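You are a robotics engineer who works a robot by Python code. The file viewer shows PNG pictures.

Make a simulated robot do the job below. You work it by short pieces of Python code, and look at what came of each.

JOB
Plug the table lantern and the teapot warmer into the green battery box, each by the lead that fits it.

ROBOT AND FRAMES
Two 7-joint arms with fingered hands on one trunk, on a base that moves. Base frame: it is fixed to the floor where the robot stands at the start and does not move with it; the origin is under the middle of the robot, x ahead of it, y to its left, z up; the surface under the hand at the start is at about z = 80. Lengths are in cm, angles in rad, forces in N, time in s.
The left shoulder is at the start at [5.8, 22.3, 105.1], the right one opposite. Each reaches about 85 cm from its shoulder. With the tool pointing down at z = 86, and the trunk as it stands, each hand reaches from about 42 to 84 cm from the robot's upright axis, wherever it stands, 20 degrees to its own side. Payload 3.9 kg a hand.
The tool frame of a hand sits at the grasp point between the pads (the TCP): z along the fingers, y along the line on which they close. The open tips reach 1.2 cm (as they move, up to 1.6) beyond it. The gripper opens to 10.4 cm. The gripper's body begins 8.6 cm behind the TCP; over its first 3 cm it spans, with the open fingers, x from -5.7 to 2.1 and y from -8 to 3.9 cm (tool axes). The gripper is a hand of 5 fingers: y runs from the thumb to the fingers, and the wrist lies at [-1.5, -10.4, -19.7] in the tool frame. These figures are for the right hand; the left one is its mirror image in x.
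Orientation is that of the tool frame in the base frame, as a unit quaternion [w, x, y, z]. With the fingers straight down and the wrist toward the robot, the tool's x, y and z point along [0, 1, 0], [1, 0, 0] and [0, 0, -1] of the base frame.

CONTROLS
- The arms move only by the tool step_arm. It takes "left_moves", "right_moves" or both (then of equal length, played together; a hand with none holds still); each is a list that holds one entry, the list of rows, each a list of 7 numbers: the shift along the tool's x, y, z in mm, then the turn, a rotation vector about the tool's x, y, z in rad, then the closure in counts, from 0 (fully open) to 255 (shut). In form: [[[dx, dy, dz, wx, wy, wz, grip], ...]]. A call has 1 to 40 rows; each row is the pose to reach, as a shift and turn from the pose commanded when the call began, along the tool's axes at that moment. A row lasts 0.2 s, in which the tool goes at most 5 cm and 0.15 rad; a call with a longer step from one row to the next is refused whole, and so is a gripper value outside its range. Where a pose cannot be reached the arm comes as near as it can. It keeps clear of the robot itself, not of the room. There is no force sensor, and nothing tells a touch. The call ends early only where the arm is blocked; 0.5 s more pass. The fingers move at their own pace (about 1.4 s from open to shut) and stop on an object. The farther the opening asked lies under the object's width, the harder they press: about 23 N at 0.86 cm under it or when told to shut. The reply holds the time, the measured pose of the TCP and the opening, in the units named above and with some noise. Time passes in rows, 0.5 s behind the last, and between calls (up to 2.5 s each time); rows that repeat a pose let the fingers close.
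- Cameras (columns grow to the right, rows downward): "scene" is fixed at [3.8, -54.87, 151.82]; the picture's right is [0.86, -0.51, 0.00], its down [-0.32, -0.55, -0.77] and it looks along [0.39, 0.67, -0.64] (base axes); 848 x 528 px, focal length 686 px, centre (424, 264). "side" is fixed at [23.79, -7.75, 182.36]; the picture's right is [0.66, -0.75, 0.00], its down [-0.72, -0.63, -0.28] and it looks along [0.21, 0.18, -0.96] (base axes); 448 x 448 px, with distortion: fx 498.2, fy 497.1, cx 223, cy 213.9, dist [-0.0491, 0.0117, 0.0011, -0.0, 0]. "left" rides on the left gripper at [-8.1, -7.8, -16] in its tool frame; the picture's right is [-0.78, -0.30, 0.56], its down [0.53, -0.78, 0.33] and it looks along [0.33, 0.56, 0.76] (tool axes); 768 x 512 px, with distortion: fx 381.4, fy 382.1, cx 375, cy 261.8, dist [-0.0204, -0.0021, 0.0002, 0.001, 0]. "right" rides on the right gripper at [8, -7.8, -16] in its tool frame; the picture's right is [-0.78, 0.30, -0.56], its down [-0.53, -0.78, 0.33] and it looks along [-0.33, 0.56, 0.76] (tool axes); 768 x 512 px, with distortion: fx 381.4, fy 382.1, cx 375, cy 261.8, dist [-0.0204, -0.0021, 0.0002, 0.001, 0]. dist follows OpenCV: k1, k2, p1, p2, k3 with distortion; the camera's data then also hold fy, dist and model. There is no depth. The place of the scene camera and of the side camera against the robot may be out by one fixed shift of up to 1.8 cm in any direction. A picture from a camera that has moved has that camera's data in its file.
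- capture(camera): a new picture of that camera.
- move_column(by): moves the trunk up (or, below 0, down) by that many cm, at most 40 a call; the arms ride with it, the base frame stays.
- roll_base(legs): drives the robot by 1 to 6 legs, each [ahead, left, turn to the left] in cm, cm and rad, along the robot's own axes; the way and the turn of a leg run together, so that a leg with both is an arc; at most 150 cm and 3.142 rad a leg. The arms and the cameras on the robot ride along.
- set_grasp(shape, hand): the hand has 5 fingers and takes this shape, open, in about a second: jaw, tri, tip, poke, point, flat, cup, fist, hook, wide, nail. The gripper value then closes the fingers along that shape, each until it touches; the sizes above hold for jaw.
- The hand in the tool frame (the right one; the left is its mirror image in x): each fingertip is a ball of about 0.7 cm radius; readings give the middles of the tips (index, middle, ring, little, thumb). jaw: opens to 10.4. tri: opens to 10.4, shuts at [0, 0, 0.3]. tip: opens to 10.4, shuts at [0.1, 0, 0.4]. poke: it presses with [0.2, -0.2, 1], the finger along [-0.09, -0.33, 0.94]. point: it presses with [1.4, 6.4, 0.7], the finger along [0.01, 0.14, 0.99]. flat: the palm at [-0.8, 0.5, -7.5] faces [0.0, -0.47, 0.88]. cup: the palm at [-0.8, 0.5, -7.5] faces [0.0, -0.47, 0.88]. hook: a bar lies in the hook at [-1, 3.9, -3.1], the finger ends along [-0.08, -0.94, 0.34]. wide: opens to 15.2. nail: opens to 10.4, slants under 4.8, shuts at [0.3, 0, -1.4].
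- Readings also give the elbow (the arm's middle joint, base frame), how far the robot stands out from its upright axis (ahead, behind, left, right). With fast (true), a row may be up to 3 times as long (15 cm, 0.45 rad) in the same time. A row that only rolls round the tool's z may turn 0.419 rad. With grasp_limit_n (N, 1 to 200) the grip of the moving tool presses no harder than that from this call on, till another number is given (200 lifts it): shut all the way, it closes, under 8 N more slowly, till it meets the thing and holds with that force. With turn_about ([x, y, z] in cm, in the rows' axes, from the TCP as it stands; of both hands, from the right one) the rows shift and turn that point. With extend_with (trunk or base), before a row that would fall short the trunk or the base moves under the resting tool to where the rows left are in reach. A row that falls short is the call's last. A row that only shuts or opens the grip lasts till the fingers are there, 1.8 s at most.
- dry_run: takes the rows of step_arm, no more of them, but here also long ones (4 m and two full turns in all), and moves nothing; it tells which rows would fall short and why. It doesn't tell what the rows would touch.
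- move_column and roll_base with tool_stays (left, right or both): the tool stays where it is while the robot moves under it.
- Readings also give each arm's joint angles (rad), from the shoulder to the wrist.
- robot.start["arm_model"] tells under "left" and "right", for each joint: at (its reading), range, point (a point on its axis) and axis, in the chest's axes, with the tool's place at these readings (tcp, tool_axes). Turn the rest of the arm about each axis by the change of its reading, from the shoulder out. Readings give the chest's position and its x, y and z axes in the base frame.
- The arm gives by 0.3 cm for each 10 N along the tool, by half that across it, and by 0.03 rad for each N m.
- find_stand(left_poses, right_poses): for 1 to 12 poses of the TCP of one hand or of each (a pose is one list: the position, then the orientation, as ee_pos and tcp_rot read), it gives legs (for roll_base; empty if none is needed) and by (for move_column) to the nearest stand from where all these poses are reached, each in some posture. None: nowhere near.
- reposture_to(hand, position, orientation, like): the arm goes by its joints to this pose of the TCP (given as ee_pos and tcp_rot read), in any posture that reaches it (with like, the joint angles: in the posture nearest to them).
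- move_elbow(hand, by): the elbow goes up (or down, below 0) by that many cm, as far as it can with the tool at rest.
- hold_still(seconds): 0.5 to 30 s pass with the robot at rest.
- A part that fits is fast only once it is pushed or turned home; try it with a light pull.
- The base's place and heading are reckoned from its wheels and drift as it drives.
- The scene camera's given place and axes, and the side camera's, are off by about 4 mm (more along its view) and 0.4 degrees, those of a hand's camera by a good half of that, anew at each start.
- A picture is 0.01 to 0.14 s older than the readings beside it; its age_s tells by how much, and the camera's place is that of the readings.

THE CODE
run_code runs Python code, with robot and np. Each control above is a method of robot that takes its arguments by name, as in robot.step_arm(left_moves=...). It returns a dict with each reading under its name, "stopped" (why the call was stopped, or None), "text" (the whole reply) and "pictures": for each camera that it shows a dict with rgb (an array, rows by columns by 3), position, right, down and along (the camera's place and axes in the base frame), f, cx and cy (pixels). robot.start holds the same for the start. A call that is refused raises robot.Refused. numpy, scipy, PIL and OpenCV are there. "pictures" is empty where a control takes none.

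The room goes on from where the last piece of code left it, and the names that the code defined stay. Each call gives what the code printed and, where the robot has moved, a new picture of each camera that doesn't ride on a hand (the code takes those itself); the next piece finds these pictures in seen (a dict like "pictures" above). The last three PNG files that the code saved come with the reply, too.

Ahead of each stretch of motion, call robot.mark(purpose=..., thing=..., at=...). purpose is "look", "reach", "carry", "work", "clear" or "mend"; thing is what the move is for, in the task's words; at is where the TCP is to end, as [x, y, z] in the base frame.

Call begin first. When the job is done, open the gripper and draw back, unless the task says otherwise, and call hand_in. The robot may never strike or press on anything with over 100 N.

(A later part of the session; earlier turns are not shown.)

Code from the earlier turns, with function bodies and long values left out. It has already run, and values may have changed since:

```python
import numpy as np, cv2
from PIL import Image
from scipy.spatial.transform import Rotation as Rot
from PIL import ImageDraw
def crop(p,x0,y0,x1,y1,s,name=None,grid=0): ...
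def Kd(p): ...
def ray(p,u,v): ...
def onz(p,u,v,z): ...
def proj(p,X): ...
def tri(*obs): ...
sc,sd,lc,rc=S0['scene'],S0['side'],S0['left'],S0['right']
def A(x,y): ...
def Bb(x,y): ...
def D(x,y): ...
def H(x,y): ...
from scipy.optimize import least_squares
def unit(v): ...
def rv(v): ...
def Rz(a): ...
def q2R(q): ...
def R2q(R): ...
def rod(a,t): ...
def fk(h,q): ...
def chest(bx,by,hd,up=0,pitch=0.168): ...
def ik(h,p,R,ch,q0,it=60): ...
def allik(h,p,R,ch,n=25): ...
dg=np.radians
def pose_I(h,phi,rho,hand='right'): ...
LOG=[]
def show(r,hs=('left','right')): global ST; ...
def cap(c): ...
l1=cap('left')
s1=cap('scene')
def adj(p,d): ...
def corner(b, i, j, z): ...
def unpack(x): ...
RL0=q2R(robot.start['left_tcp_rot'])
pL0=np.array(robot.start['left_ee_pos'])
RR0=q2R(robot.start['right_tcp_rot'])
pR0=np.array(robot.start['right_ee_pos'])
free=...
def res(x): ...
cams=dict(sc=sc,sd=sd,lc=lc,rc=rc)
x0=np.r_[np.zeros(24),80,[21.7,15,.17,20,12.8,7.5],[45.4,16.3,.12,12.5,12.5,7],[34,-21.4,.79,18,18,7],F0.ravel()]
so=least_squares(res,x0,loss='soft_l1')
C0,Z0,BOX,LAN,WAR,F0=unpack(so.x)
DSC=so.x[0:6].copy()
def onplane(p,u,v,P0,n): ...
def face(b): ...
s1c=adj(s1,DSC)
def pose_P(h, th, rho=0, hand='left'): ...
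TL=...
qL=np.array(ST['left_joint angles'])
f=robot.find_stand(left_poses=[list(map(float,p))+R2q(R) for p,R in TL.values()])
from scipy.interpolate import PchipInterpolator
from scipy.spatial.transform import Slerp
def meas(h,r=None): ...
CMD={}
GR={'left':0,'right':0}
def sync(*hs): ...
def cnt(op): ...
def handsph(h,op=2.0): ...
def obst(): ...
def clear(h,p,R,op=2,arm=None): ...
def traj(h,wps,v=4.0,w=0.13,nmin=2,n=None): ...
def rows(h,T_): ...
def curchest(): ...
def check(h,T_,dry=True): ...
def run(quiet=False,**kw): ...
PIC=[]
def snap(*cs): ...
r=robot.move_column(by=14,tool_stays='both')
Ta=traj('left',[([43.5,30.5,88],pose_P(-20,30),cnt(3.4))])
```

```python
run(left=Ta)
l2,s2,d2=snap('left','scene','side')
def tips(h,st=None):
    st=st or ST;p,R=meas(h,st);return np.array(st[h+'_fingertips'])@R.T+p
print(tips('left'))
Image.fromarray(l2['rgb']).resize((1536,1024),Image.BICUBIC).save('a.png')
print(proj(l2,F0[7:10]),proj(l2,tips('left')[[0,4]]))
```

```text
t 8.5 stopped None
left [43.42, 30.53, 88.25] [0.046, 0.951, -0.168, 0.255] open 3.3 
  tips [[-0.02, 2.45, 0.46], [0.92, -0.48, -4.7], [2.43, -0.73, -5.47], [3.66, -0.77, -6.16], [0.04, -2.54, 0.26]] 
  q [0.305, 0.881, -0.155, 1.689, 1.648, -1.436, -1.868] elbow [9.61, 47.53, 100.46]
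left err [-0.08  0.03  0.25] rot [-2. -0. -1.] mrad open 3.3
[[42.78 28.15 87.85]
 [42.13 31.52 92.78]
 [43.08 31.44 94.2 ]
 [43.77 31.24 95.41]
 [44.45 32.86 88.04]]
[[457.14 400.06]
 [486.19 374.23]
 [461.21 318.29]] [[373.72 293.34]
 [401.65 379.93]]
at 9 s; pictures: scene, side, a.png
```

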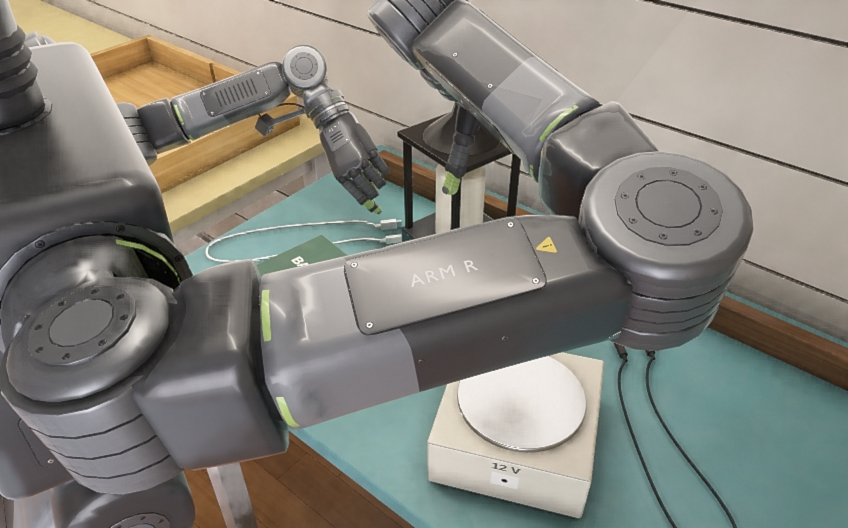

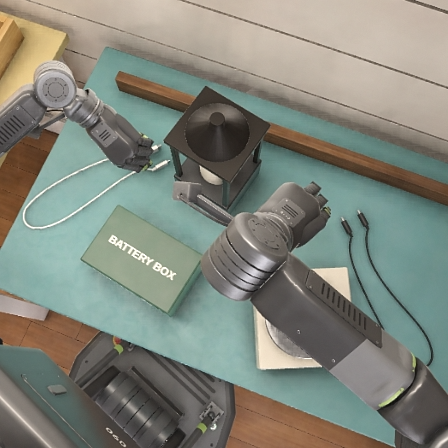

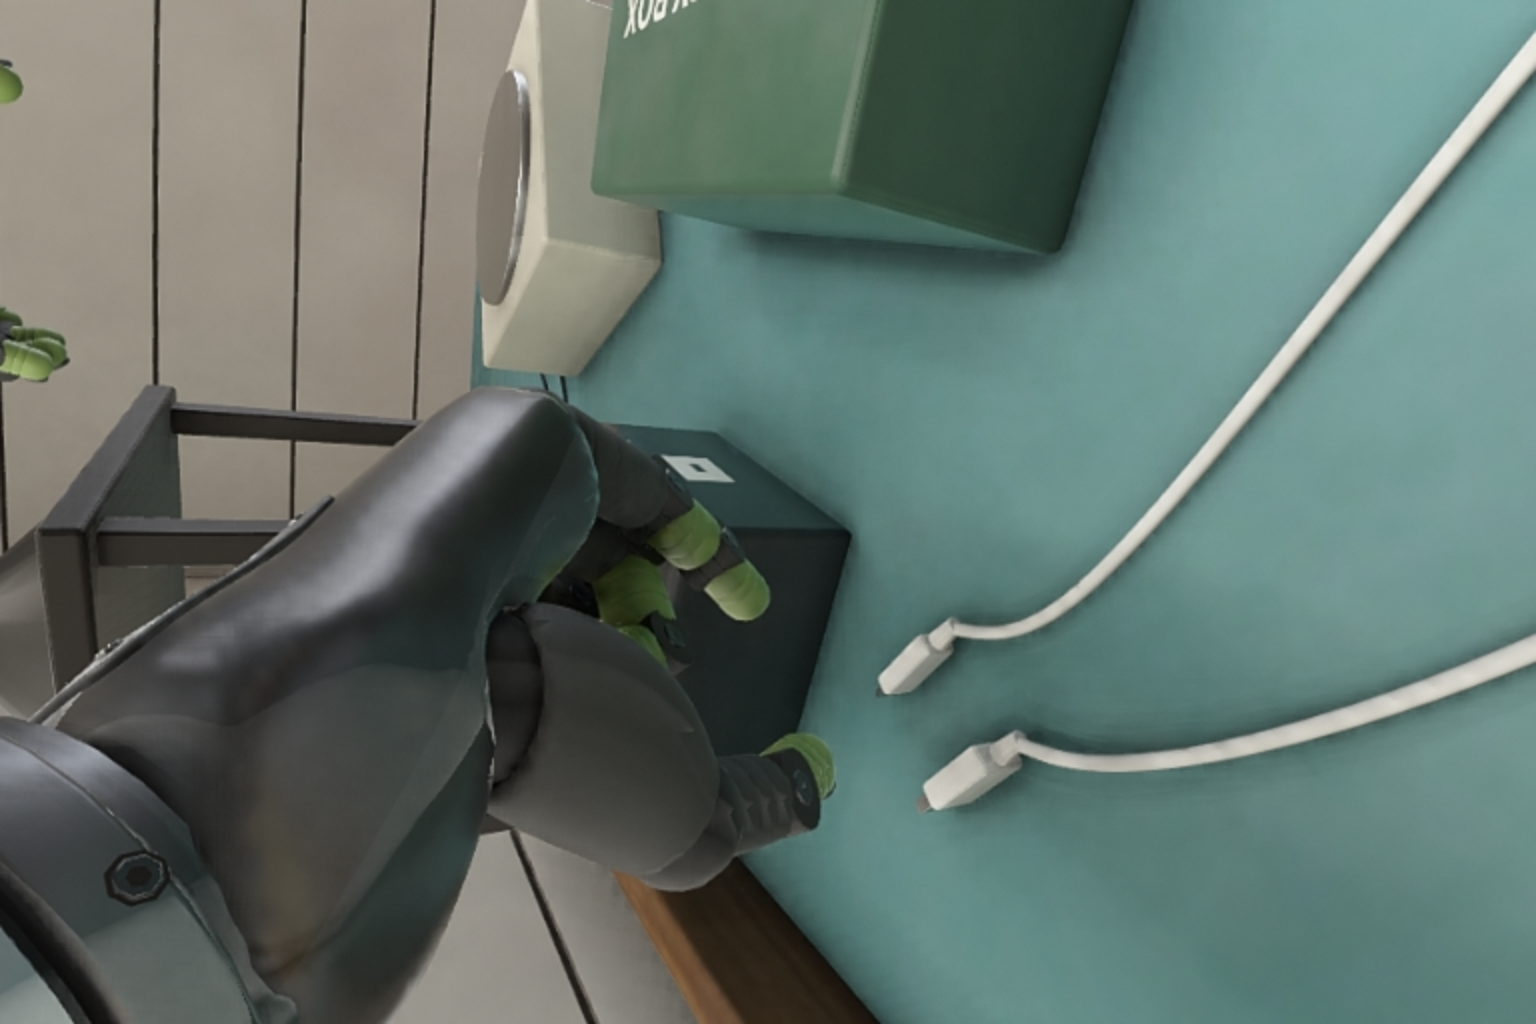

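```python
crop(l2,430,298,530,415,10,'a.png',5)
crop(l1,572,260,655,330,14,'b.png',5)
crop(l2,320,200,440,280,10,'c.png',5)
```

```text
at 9 s; pictures: a.png, b.png, c.png
```

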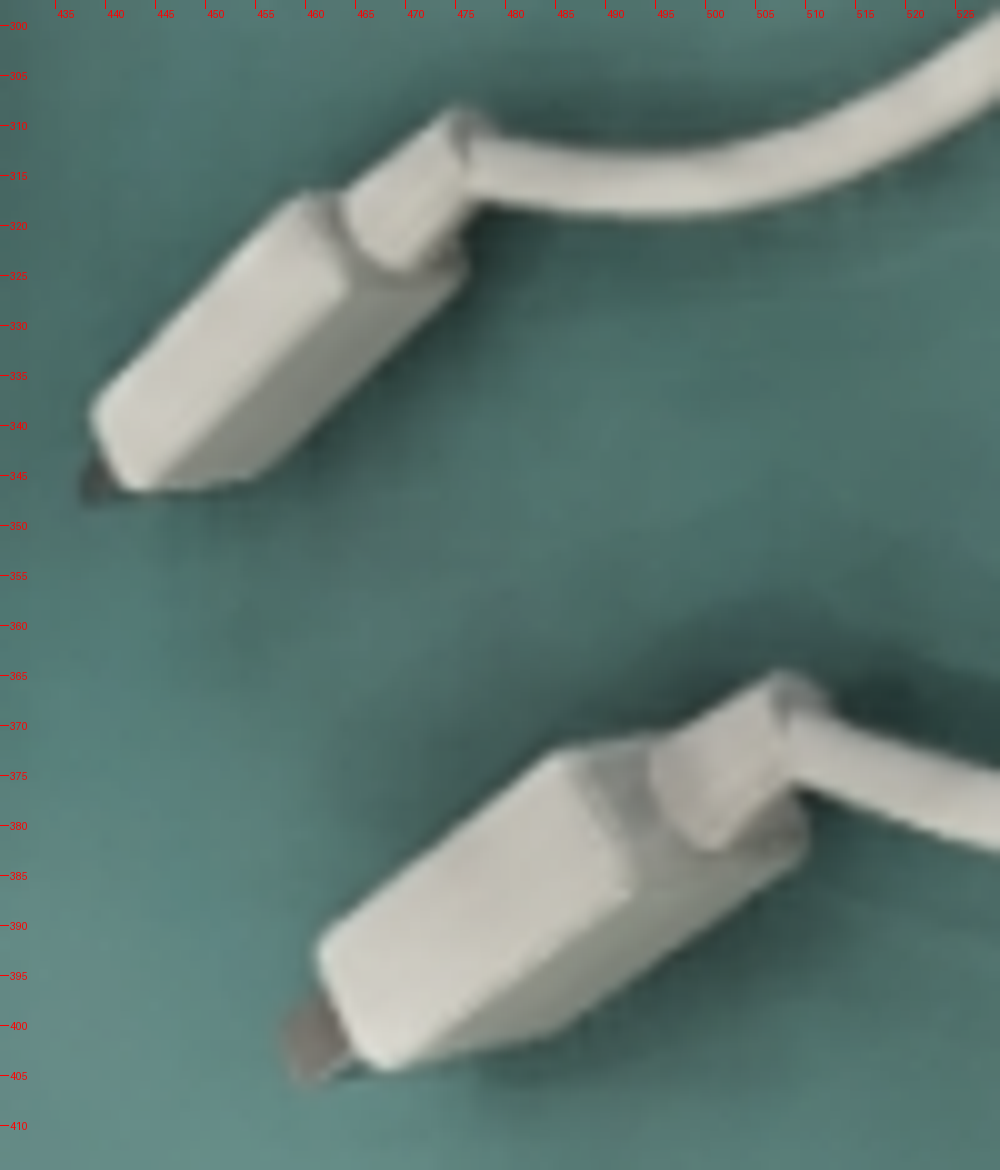

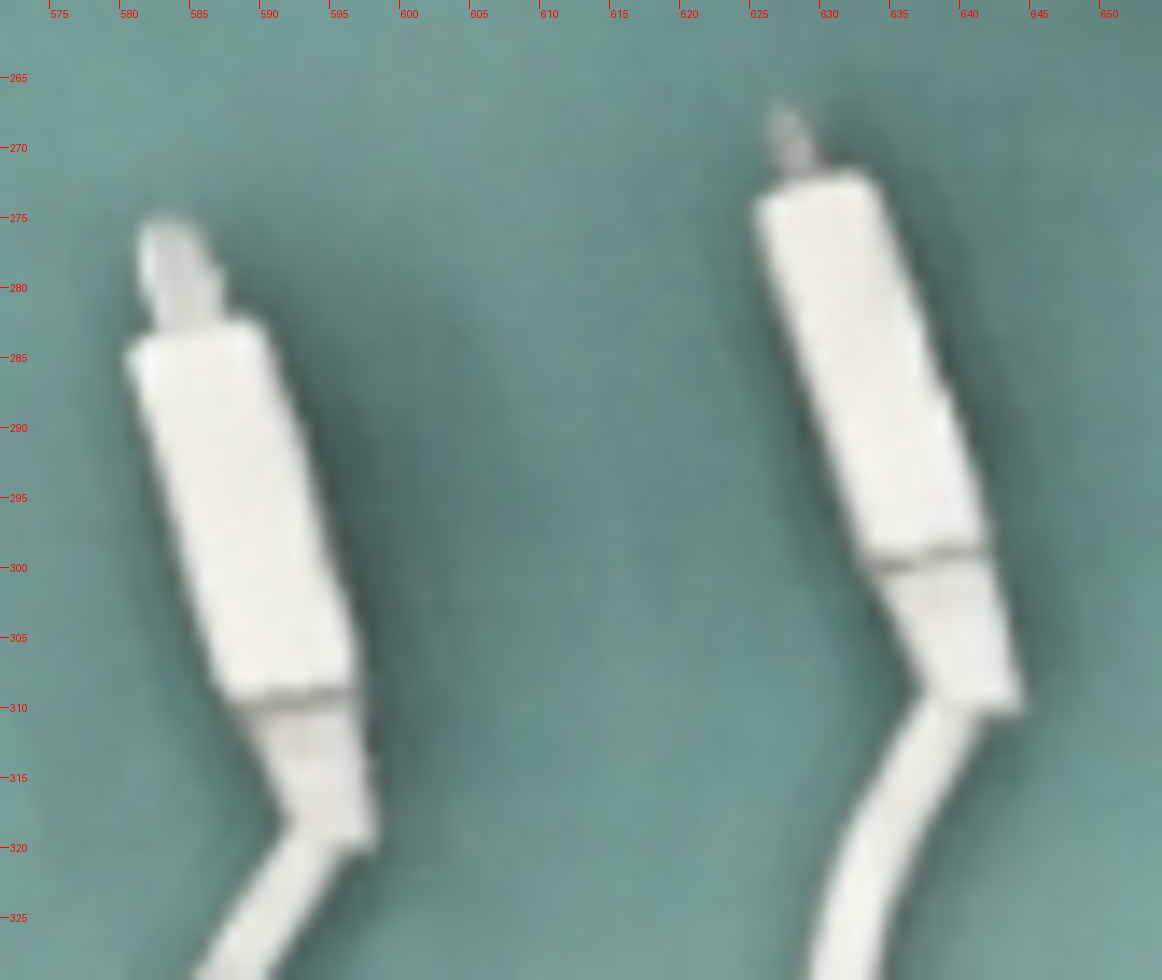

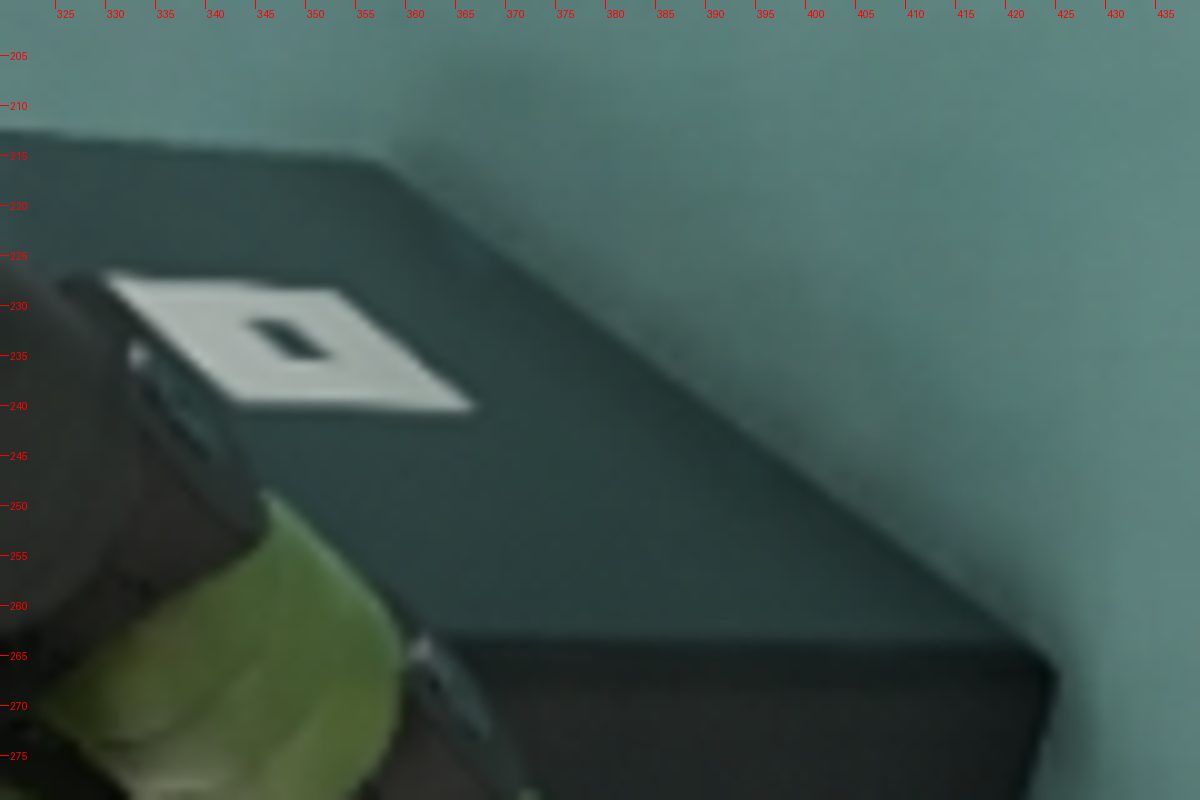

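```python
def Z(x0,y0,s): return lambda X,Y:(x0+X/s-.5,y0+Y/s-.5)
za=Z(430,298,10);zb=Z(572,260,14)
def boxpt(c,R,dims,sg): return c+R@(np.array(dims)/2*np.array(sg))
def fitbox(obs,x0,fixdims=None):
    def f(x):
        R=Rot.from_euler('ZYX',x[3:6]).as_matrix();dm=x[6:9] if fixdims is None else fixdims
        return np.r_[np.concatenate([proj(p,boxpt(x[:3],R,dm,sg))[0]-uv for p,sg,uv in obs]),x[4:6]/.05]
    s=least_squares(f,x0);return s.x,np.abs(s.fun).max()
obC=[(l2,(-1,-1,1),za(305,187)),(l2,(-1,1,1),za(350,290)),(l2,(1,1,1),za(128,495)),(l2,(1,-1,1),za(85,408)),(l2,(-1,1,-1),za(472,272)),(l2,(1,1,-1),za(255,480)),
 (l1,(1,1,1),zb(752,200)),(l1,(1,-1,1),zb(872,165)),(l1,(-1,1,1),zb(870,568)),(l1,(-1,-1,1),zb(990,542))]
obA=[(l2,(-1,-1,1),za(560,745)),(l2,(-1,1,1),za(636,895)),(l2,(1,1,1),za(378,1078)),(l2,(1,-1,1),za(312,950)),(l2,(-1,1,-1),za(815,850)),(l2,(1,1,-1),za(555,1032)),
 (l1,(1,1,1),zb(124,348)),(l1,(1,-1,1),zb(260,313)),(l1,(-1,1,1),zb(225,708)),(l1,(-1,-1,1),zb(360,688))]
np.set_printoptions(precision=3)
xC,e=fitbox(obC,[45.5,28.5,80.6,-.35,0,0,2.8,.7,1.2]);print(xC,e,'bottom',xC[2]-xC[8]/2)
xA,e=fitbox(obA,[46.5,32.3,80.8,-.35,0,0,2.8,.8,1.6]);print(xA,e,'bottom',xA[2]-xA[8]/2)
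print('tips',tri((l2,*za(85,495)),(l1,*zb(785,100))),tri((l2,*za(292,1055)),(l1,*zb(165,217))))
print('lantern corner',tri((l2,425.5,266),(l1,*H(1417,540))))
zc=Z(320,200,10)
pl=[zc(100,270),zc(338,288),zc(482,410),zc(237,402)];plr=[(41.3,273),(81.2,294.3),(79.7,287),(44.3,280.8)]
print(tri((l2,*pl[0]),(rc,79.7,287)),tri((l2,*pl[1]),(rc,81.2,294.3)),tri((l2,*pl[2]),(rc,44.3,280.8)),tri((l2,*pl[3]),(rc,41.3,273)))
print('tip proj',proj(l2,tips('left')[0]),'seen',H(741,592))
```

```text
[45.731 28.598 80.821 -0.342  0.001 -0.01   2.73   0.712  1.076] 0.5018199734211635 bottom 80.28293314454582
[46.751 32.467 81.037 -0.334  0.026 -0.016  2.738  0.872  1.453] 0.6412092872307085 bottom 80.31047804971415
tips (array([47.688, 27.891, 81.095]), [0.01, 0.01]) (array([48.995, 31.647, 81.413]), [0.03, 0.03])
lantern corner (array([44.196, 22.728, 80.304]), [0.02, 0.02])
(array([44.909, 15.032, 85.363]), [0.1, 0.1]) (array([44.92 , 14.987, 83.047]), [0.13, 0.13]) (array([44.512, 18.04 , 83.08 ]), [0.14, 0.14]) (array([44.535, 18.064, 85.305]), [0.15, 0.15])
tip proj [[373.716 293.335]] seen (370.0, 295.5)
at 9 s; pictures: none, as the robot has not moved
```

```python
def ov(p,x0,y0,x1,y1,s,pts=(),circ=(),lines=(),grid=5,name=None):
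    im=crop(p,x0,y0,x1,y1,s,None,grid);d=ImageDraw.Draw(im)
    f=lambda u:((u[0]-x0+.5)*s,(u[1]-y0+.5)*s)
    for X in pts:
        a,b=f(proj(p,X)[0]);d.line([(a-5,b),(a+5,b)],fill=(255,0,0));d.line([(a,b-5),(a,b+5)],fill=(255,0,0))
    for X,r_ in circ:
        v=unit(X-p['position']);e1=unit(np.cross(v,[0.1,0.2,1]));e2=np.cross(v,e1)
        d.line([f(u) for u in proj(p,[X+r_*(e1*np.cos(t)+e2*np.sin(t)) for t in np.linspace(0,6.284,40)])],fill=(255,255,0))
    for Ln in lines: d.line([f(u) for u in proj(p,Ln)],fill=(255,0,255))
    if name: im.save(name)
    return im
def hcat(ims,name):
    im=Image.new('RGB',(sum(i.width for i in ims),max(i.height for i in ims)));x=0
    for i in ims: im.paste(i,(x,0));x+=i.width
    im.save(name)
l1['st']=LOG[0]
t1=tips('left',LOG[0]);t2=tips('left')
hcat([ov(l2,345,270,400,320,12,circ=[(t2[0],.7)]),ov(l2,370,355,425,410,12,circ=[(t2[4],.7)])],'a.png')
hcat([ov(l1,325,220,380,270,12,circ=[(t1[0],.7)]),ov(l1,395,435,455,495,12,circ=[(t1[4],.7)])],'b.png')
```

```text
at 9 s; pictures: a.png, b.png
```

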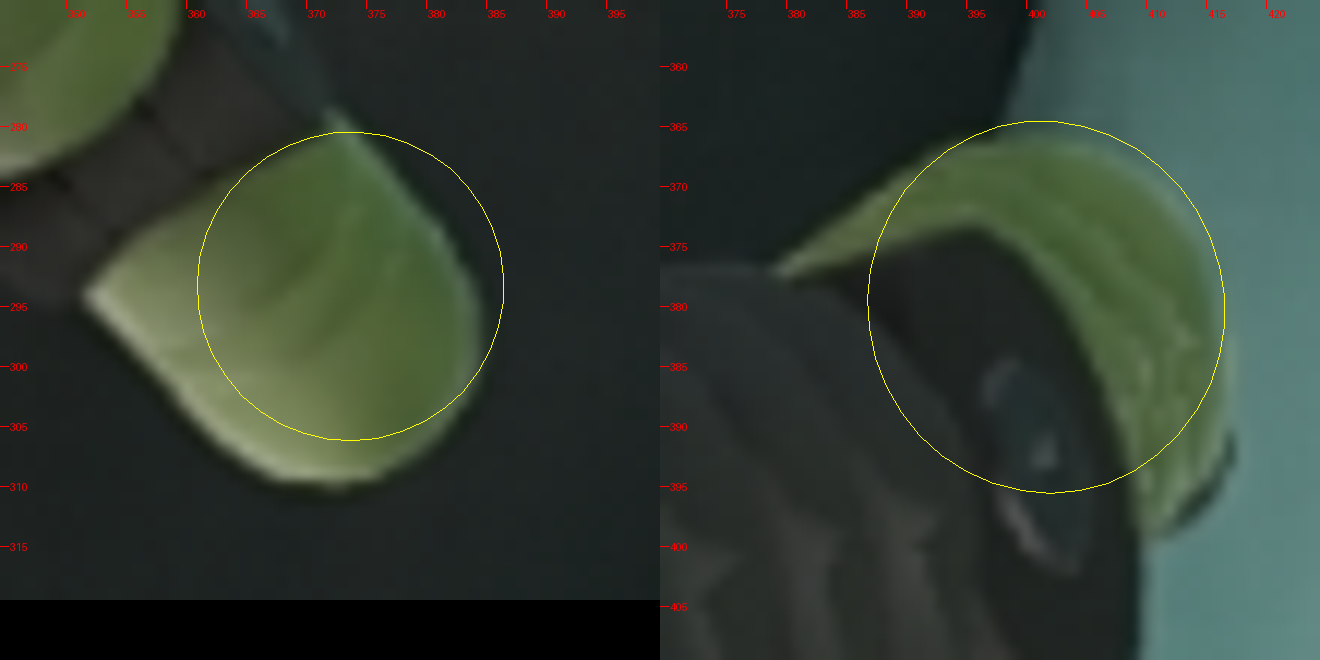

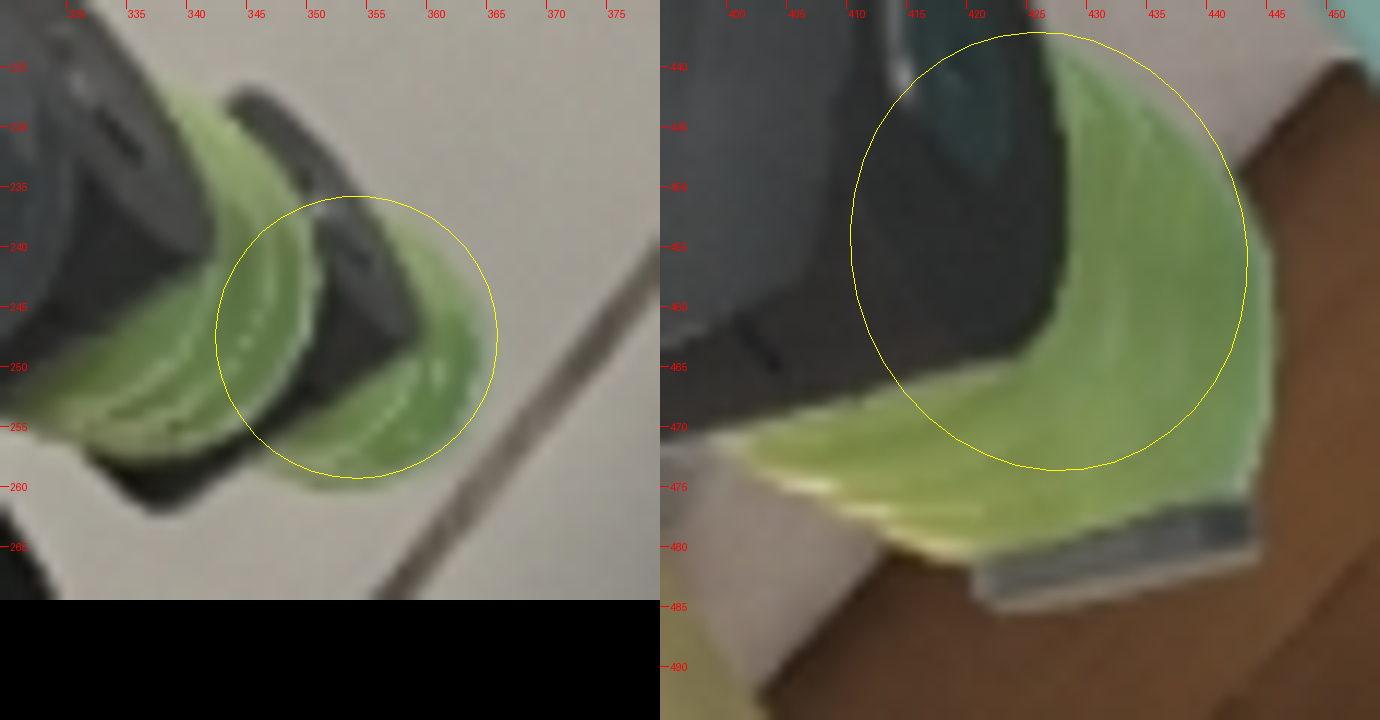

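```python
ZT=80.18
def dirs(h): 
    d=np.array([np.cos(dg(h)),np.sin(dg(h)),0]);return d,np.array([-d[1],d[0],0]),np.array([0,0,1.])
hC=-19.6;dC,lC,up=dirs(hC);RC=pose_P(hC,30)
cC=np.array([45.55,28.56,ZT])
ERR={'left':meas('left')[0]-CMD['left'][0],'right':np.zeros(3)}
th=np.array([0.04,-2.15,.26])
pT=cC-0.3*dC+1.4*lC+1.15*up-RC@th
print(pT,clear('left',pT,RC,2.6),clear('left',pT-1.25*lC+.4*up,RC,2.6))
Tb=traj('left',[(pT+2.5*up-ERR['left'],RC,cnt(2.6)),(pT-ERR['left'],RC,cnt(2.6))],v=1.5)
run(left=Tb)
l3=snap('left');t=tips('left');print([( (x-cC)@dC,(x-cC)@lC,x[2]-ZT) for x in t[[0,4]]])
ov(l3,330,270,470,420,7,circ=[(t[0],.7),(t[4],.7)],name='a.png')
```

```text
[44.861 28.009 81.535] {'box': np.float64(5.449715844305332), 'lbase': np.float64(1.8614637165550114), 'roof': np.float64(11.0604405491392), 'cone': np.float64(14.17859659226949), 'candle': np.float64(5.15473694831718), 'post': np.float64(2.209169975143063), 'warmer': np.float64(26.191487002412334), 'table': np.float64(0.4753589838486334), 'strip': np.float64(13.566485018294413), 'wall': np.float64(20.67130568088289), 'yellow': np.float64(16.549404570776044)} {'box': np.float64(4.936640477562364), 'lbase': np.float64(0.8548737567797057), 'roof': np.float64(10.145596503243356), 'cone': np.float64(13.389995753028243), 'candle': np.float64(4.340327199051768), 'post': np.float64(1.0354675459094578), 'warmer': np.float64(24.974723558910437), 'table': np.float64(0.8753589838486391), 'strip': np.float64(14.373307127949353), 'wall': np.float64(21.47812779053783), 'yellow': np.float64(17.58201522260761)}
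t 10.4 stopped None
left [44.97, 28.03, 81.54] [0.042, 0.952, -0.166, 0.255] open 2.62 
  tips [[-0.02, 1.99, 0.41], [0.92, -0.48, -4.7], [2.47, -0.73, -5.68], [3.61, -0.77, -6.19], [-0.04, -2.03, 0.35]] 
  q [0.312, 0.764, -0.253, 1.569, 1.538, -1.347, -1.957] elbow [10.29, 44.74, 97.28]
left err [0.029 0.051 0.255] rot [ 5. -1. -2.] mrad open 2.62
[(np.float64(-0.1851217620246787), np.float64(-2.6824755833752634), np.float64(0.9854176339555636)), (np.float64(-0.22464388761142381), np.float64(1.3373669990841217), np.float64(1.046274957552555))]
at 10 s; pictures: scene, side, a.png
```

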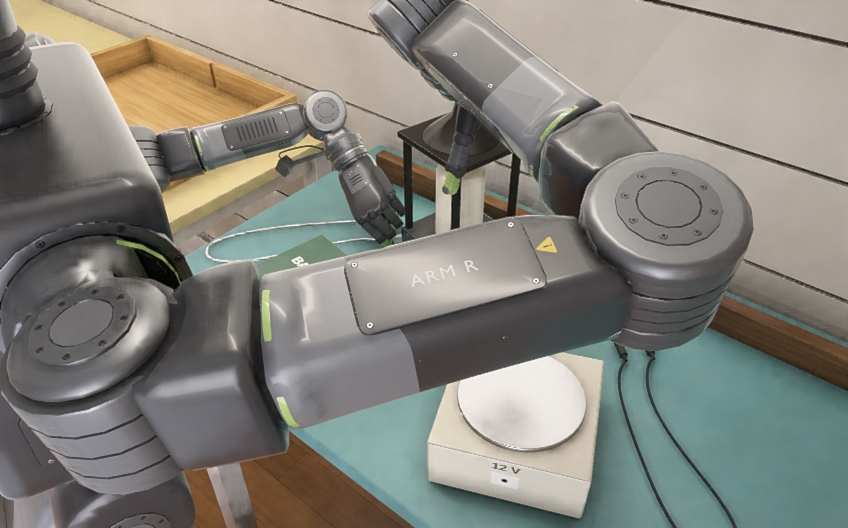

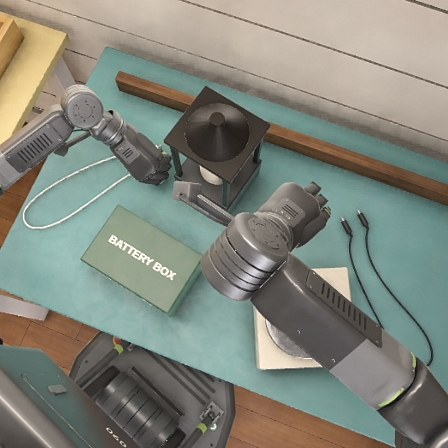

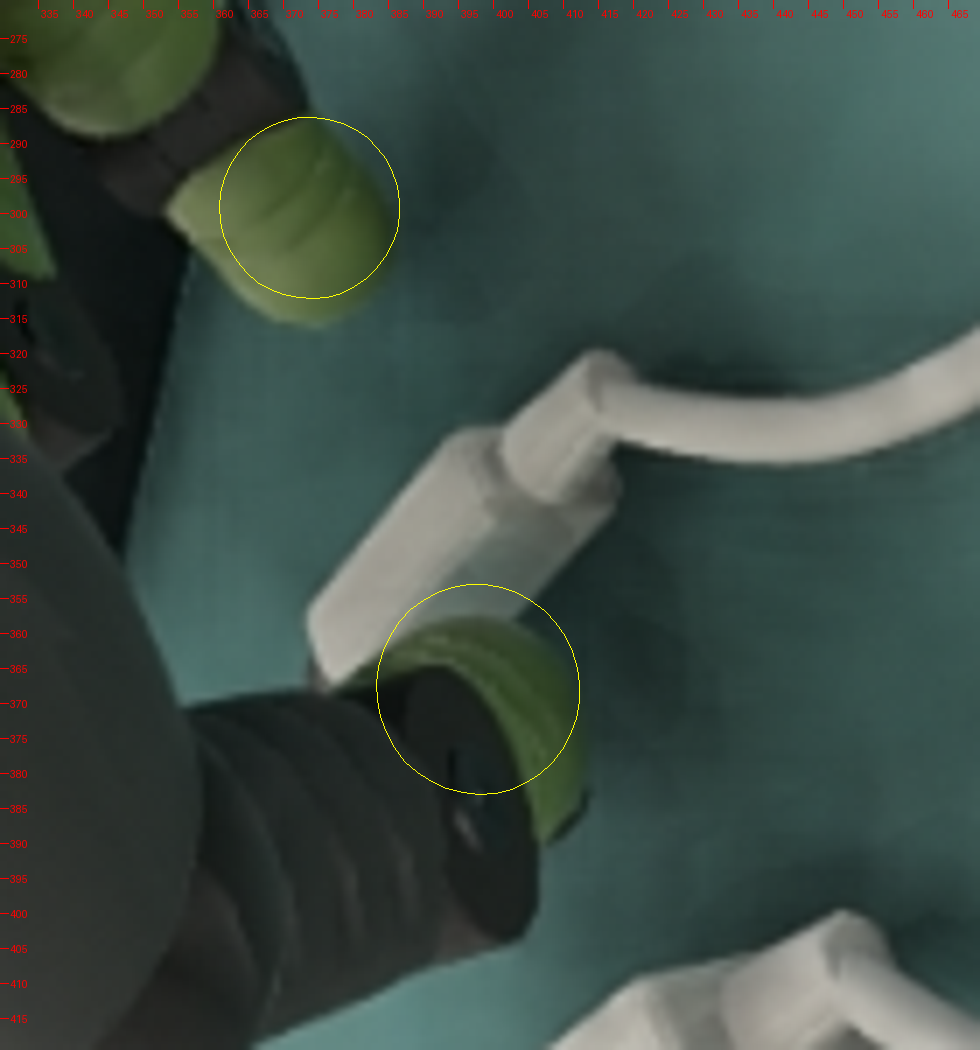

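```python
robot.mark(purpose='work',thing='small plug of the white lead (tip it flat)',at=list(map(float,pT-1.25*lC+.45*up)))
p0=CMD['left'][0]
run(left=traj('left',[(p0-0.3*lC+.05*up,RC),(p0-1.25*lC+.45*up,RC)],n=5))
l4=snap('left');t=tips('left');print([( (x-cC)@dC,(x-cC)@lC,x[2]-ZT) for x in t[[0,4]]])
ov(l4,330,270,470,420,7,circ=[(t[0],.7),(t[4],.7)],name='a.png')
```

```text
t 11.7 stopped None
left [44.54, 26.79, 81.85] [0.043, 0.952, -0.165, 0.255] open 2.62 
  tips [[-0.02, 1.99, 0.41], [0.92, -0.48, -4.7], [2.47, -0.73, -5.68], [3.61, -0.77, -6.19], [0.0, -2.08, 0.32]] 
  q [0.3, 0.761, -0.26, 1.618, 1.522, -1.335, -1.913] elbow [10.22, 44.64, 97.15]
left err [ 0.019 -0.012  0.115] rot [ 2. -0. -1.] mrad open 2.62
[(np.float64(-0.17131995639168754), np.float64(-3.995511085858921), np.float64(1.3002930219121538)), (np.float64(-0.19677253015736282), np.float64(0.07429227334767298), np.float64(1.3975184500646094))]
at 12 s; pictures: scene, side, a.png
```

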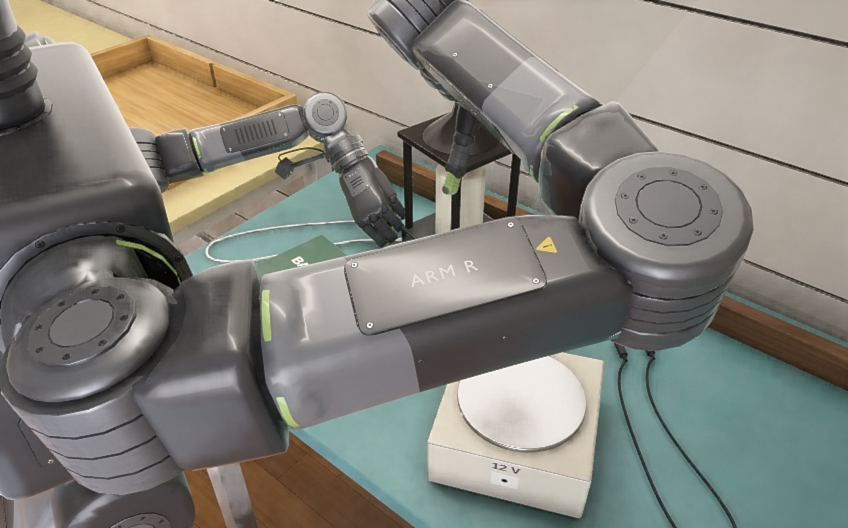

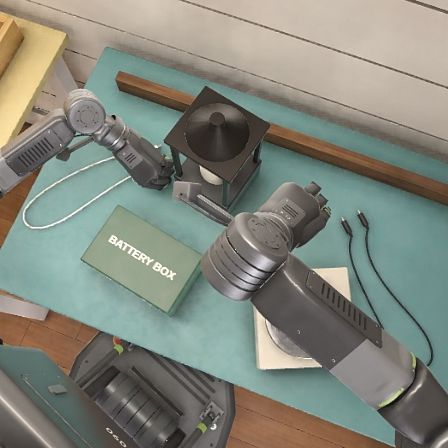

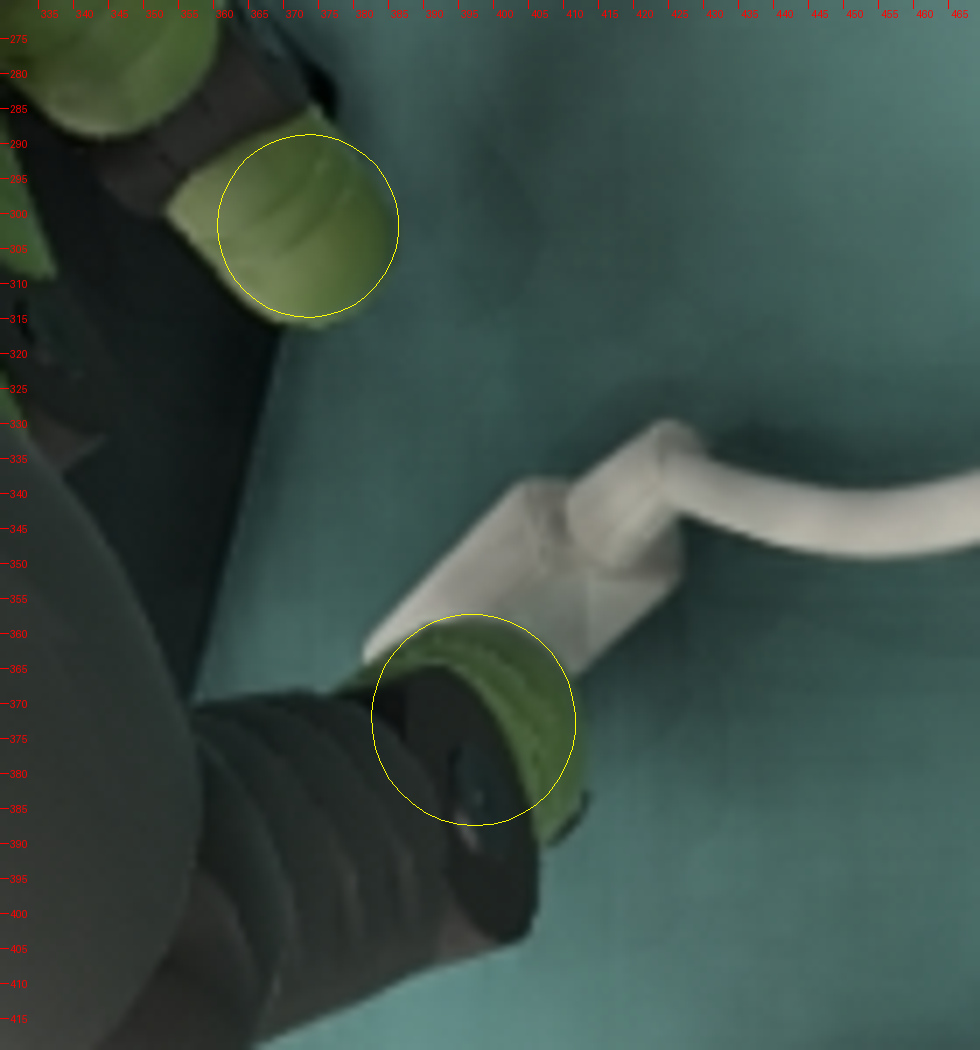

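```python
ps=[cap('left') for _ in range(12)]
print(np.std([p['position'] for p in ps],0),np.std([p['along'] for p in ps],0))
def snap(*cs,n=8):
    o=[]
    for c in cs:
        ps=[cap(c) for _ in range(n)];p=dict(ps[0]);p['rgb']=np.mean([q['rgb'] for q in ps],0).round().astype(np.uint8)
        for k in('position','right','down','along'):p[k]=np.mean([q[k] for q in ps],0)
        p['cam']=c;p['st']=LOG[-1];p['id']=len(PIC);PIC.append(p);o.append(p)
    return o if len(o)>1 else o[0]
l4=snap('left')
def wire(c,R,dm):
    E=[]
    for a in(-1,1):
        for b in(-1,1):
            E+= [[boxpt(c,R,dm,(-1,a,b)),boxpt(c,R,dm,(1,a,b))],[boxpt(c,R,dm,(a,-1,b)),boxpt(c,R,dm,(a,1,b))],[boxpt(c,R,dm,(a,b,-1)),boxpt(c,R,dm,(a,b,1))]]
    return E
def enh(p,lo,hi):
    q=dict(p);q['rgb']=np.clip((p['rgb'].astype(float)-lo)*255/(hi-lo),0,255).astype(np.uint8);return q
RCb=Rot.from_euler('ZYX',xC[3:6]).as_matrix()
hcat([ov(enh(l3,40,180),365,310,430,375,11,lines=wire(xC[:3],RCb,xC[6:9])),ov(enh(l4,40,180),370,315,435,380,11)],'a.png')
Image.fromarray(l4['rgb']).resize((1536,1024),Image.BICUBIC).save('b.png')
```

```text
[0. 0. 0.] [0. 0. 0.]
at 12 s; pictures: a.png, b.png
```

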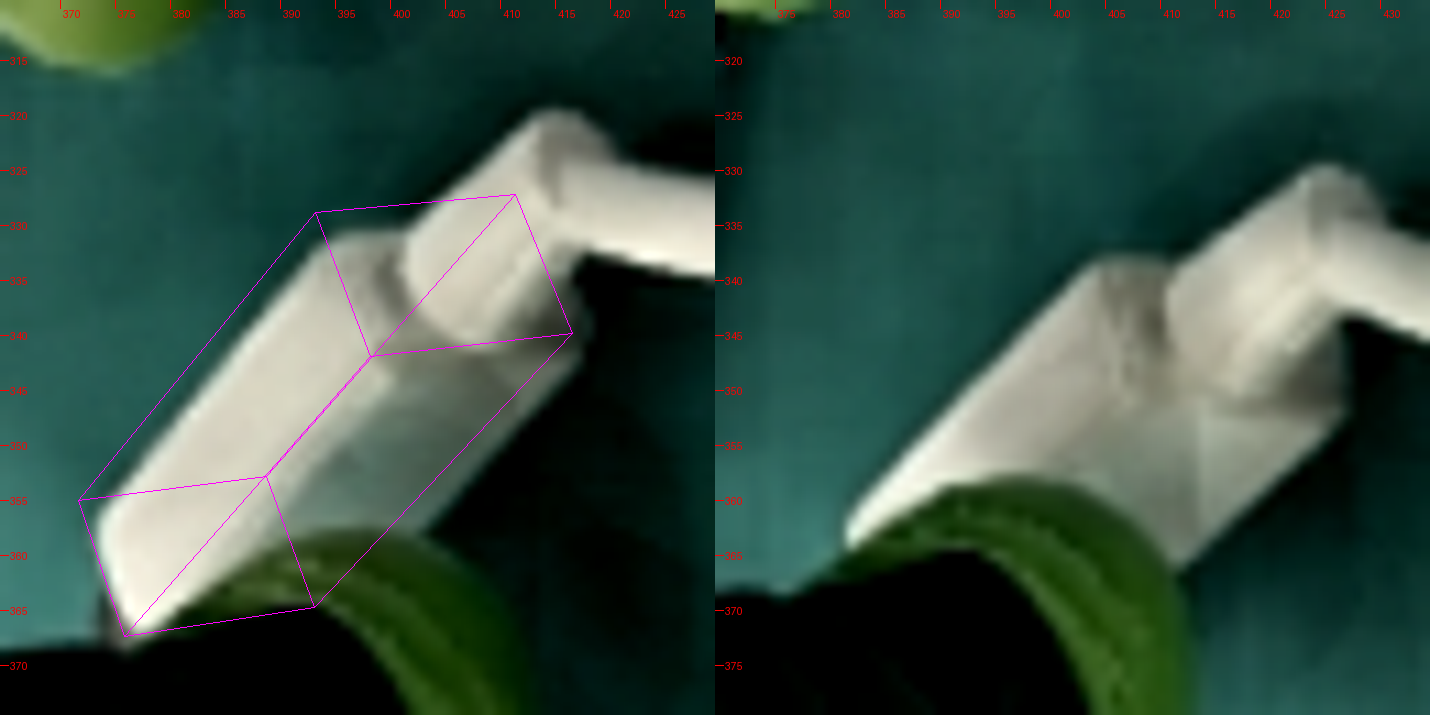

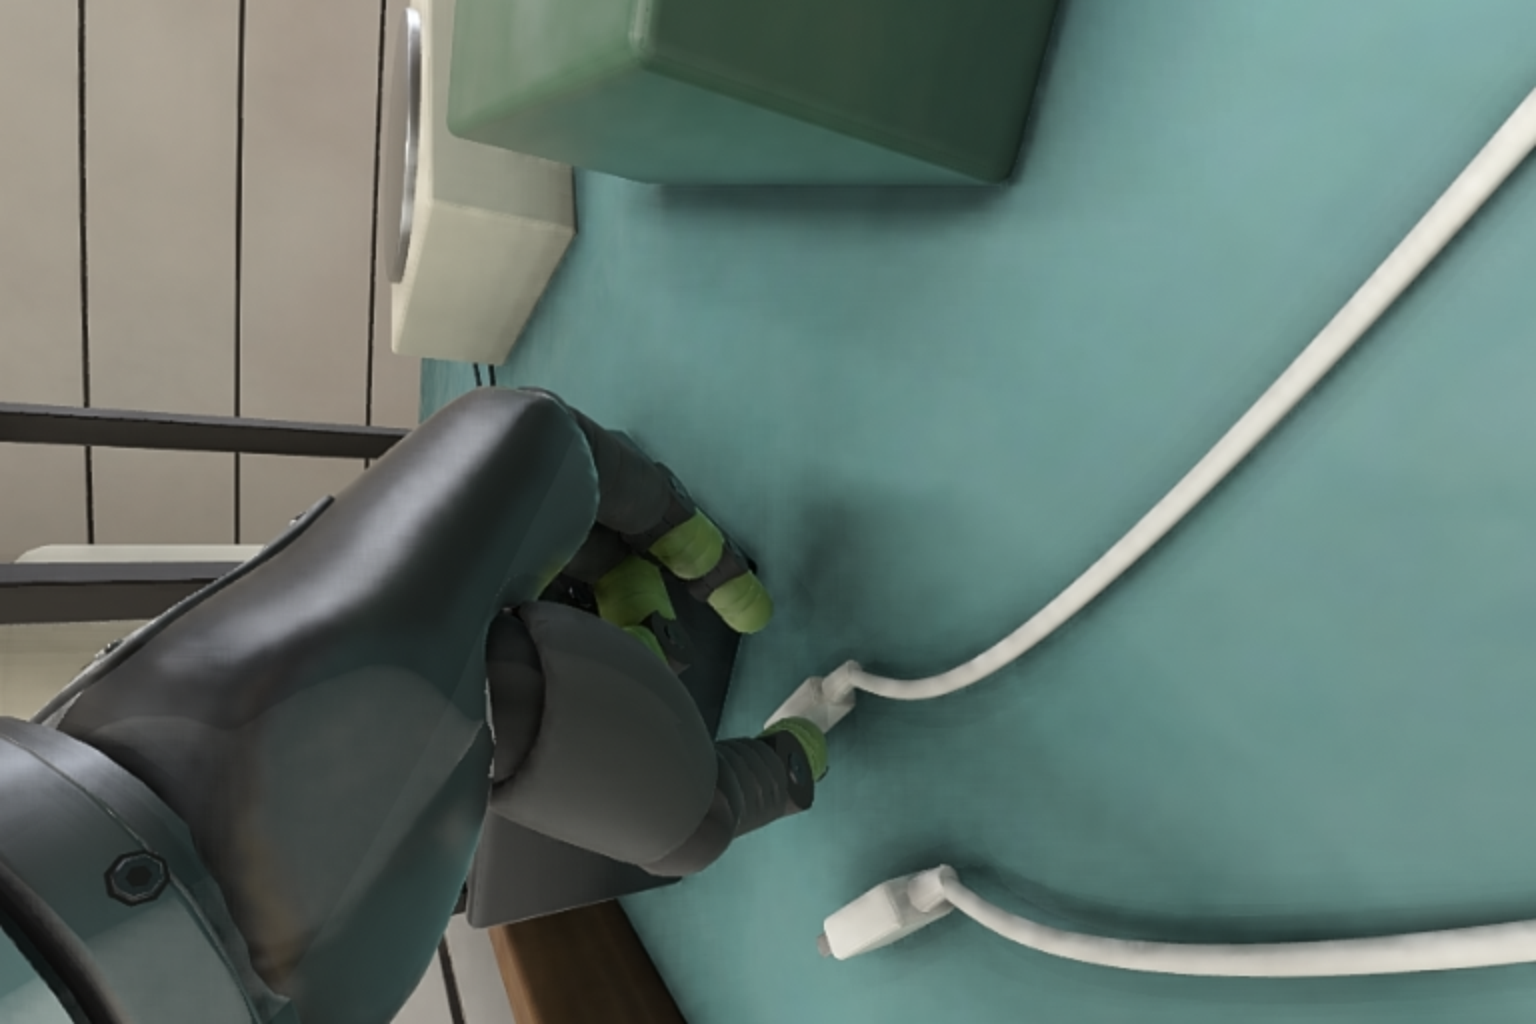

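```python
DC=np.array([2.8,.74,1.12])
def fitpose(obs,dm,x0,zt=None,sp=.05):
    def f(x):
        R=Rot.from_euler('ZYX',x[3:6]).as_matrix()
        r=np.concatenate([proj(p,boxpt(x[:3],R,dm,sg))[0]-uv for p,sg,uv in obs])
        if zt is not None:
            low=min(boxpt(x[:3],R,dm,(a,b,c))[2] for a in(-1,1) for b in(-1,1) for c in(-1,1));r=np.r_[r,(low-zt)/.02,x[4]/sp]
        return r
    s=least_squares(f,x0);return s.x,np.abs(s.fun).max()
for p,ob in [(l3,[((-1,-1,1),(394,330.3)),((-1,1,1),(399.5,343)),((-1,1,-1),(418,341.5)),((1,-1,1),(373,356.5)),((1,1,1),(376.5,369))]),
             (l4,[((-1,-1,1),(403.7,337.3)),((-1,1,1),(406,351.5)),((-1,1,-1),(427.3,352.2)),((1,-1,1),(381,362.5))])]:
    x,e=fitpose([(p,a,b) for a,b in ob],DC,xC[:6],80.27);print((x[:3]-xC[:3])@np.array([dC,lC,up]).T,np.degrees(x[3:]),e)
    print(' thumb',(tips('left',p['st'])[4]-xC[:3])@np.array([dC,lC,up]).T)
```

```text
[-0.12   0.144  0.035] [-19.811   1.049   0.307] 0.676477950556091
 thumb [-0.382  1.241  0.405]
[-0.28  -0.751  0.103] [-20.589   1.627   9.75 ] 0.5680837308746953
 thumb [-0.354 -0.022  0.757]
at 12 s; pictures: none, as the robot has not moved
```

```python
B3=np.array([dC,lC,up])
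def loc(X): return (np.array(X)-cC)@B3.T
def wld(a,l,h): return cC+np.array([a,l,h])@B3
ix=np.array([-.02,1.6,.41])
robot.mark(purpose='mend',thing='small plug of the white lead (roll it flat)',at=list(map(float,wld(-.45,-.85,2.3)-RC@ix)))
p0=CMD['left'][0];E=np.array([0,0,.12])
run(left=traj('left',[(p0+0.7*lC+.9*up,RC,cnt(2.3)),(wld(-.45,-.9,2.35)-RC@ix-E,RC,cnt(1.8))],n=6))
l5=snap('left');t=tips('left');print(loc(t[[0,4]]))
ov(enh(l5,20,200),330,270,470,420,7,circ=[(t[0],.7),(t[4],.7)],name='a.png')
```

```text
t 13.4 stopped None
left [45.17, 29.62, 83.0] [0.043, 0.952, -0.165, 0.256] open 1.84 
  tips [[-0.06, 1.63, 0.44], [0.89, -0.35, -4.81], [2.47, -0.73, -5.68], [3.69, -0.77, -6.1], [0.03, -1.67, 0.31]] 
  q [0.328, 0.794, -0.232, 1.562, 1.569, -1.381, -1.96] elbow [10.46, 45.37, 98.38]
left err [-0.014  0.187  0.225] rot [ 2. -2. -0.] mrad open 1.84
[[-0.546 -0.758  2.405]
 [-0.531  2.542  2.571]]
at 13 s; pictures: scene, side, a.png
```

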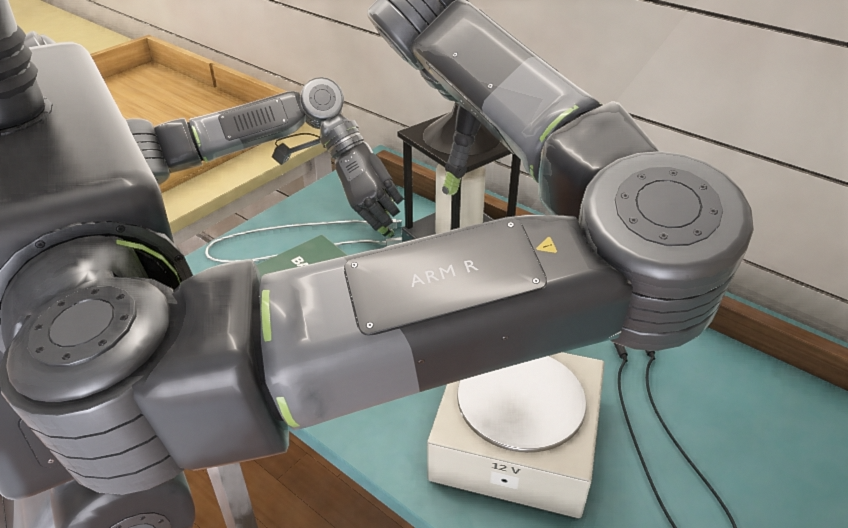

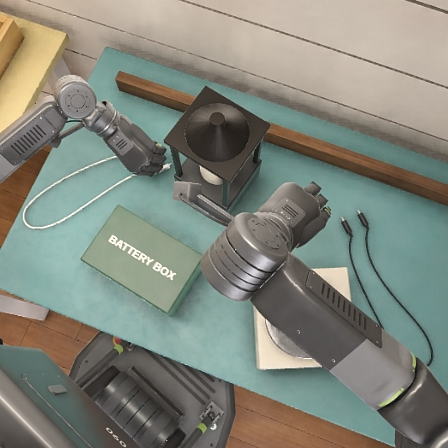

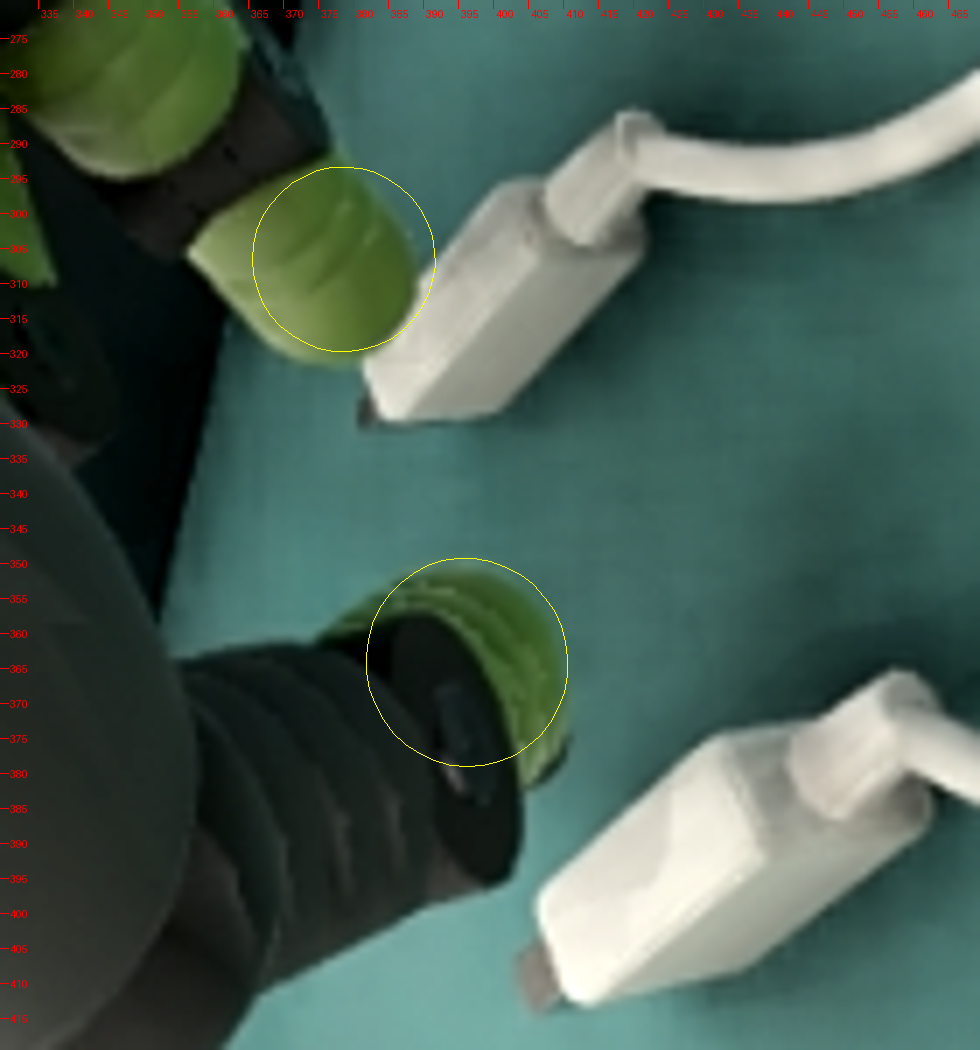

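```python
z7=Z(330,270,7)
ob=[((-1,-1,1),z7(502,177)),((-1,1,1),z7(537,258)),((-1,1,-1),z7(648,250)),((1,1,1),z7(385,425)),((1,1,-1),z7(497,413))]
x5,e=fitpose([(l5,a,b) for a,b in ob],DC,xC[:6],80.27);print(loc(x5[:3]),np.degrees(x5[3:]),e)
DA=np.array([2.8,.9,1.5])
obA5=[((-1,-1,1),z7(718,735)),((-1,1,1),z7(768,860)),((-1,1,-1),z7(937,823)),((1,1,1),z7(575,1010)),((1,-1,1),z7(533,897)),((1,1,-1),z7(745,970))]
xa5,e=fitpose([(l5,a,b) for a,b in obA5],DA,xA[:6],80.27);print('A',loc(xa5[:3]),loc(xA[:3]),np.degrees(xa5[3:]),e)
xa2,e=fitpose(obA[:6],DA,xA[:6],80.27);print('A2',loc(xa2[:3]),e)
o,rr=ray(l5,376.3,309.0);ti=o+rr*np.linalg.norm(tips('left')[0]-o);print('index seen',loc(ti),'read',loc(tips('left')[0]))
```

```text
[ 0.083 -0.693  0.688] [-23.2     1.181  -1.703] 0.8482639254222022
A [-0.268  4.118  0.879] [-0.179  4.084  0.857] [-20.119   1.275  -1.34 ] 1.1493228738969492
A2 [-0.228  4.094  0.905] 1.0122199125491989
index seen [-0.425 -0.687  2.518] read [-0.546 -0.758  2.405]
at 13 s; pictures: none, as the robot has not moved
```

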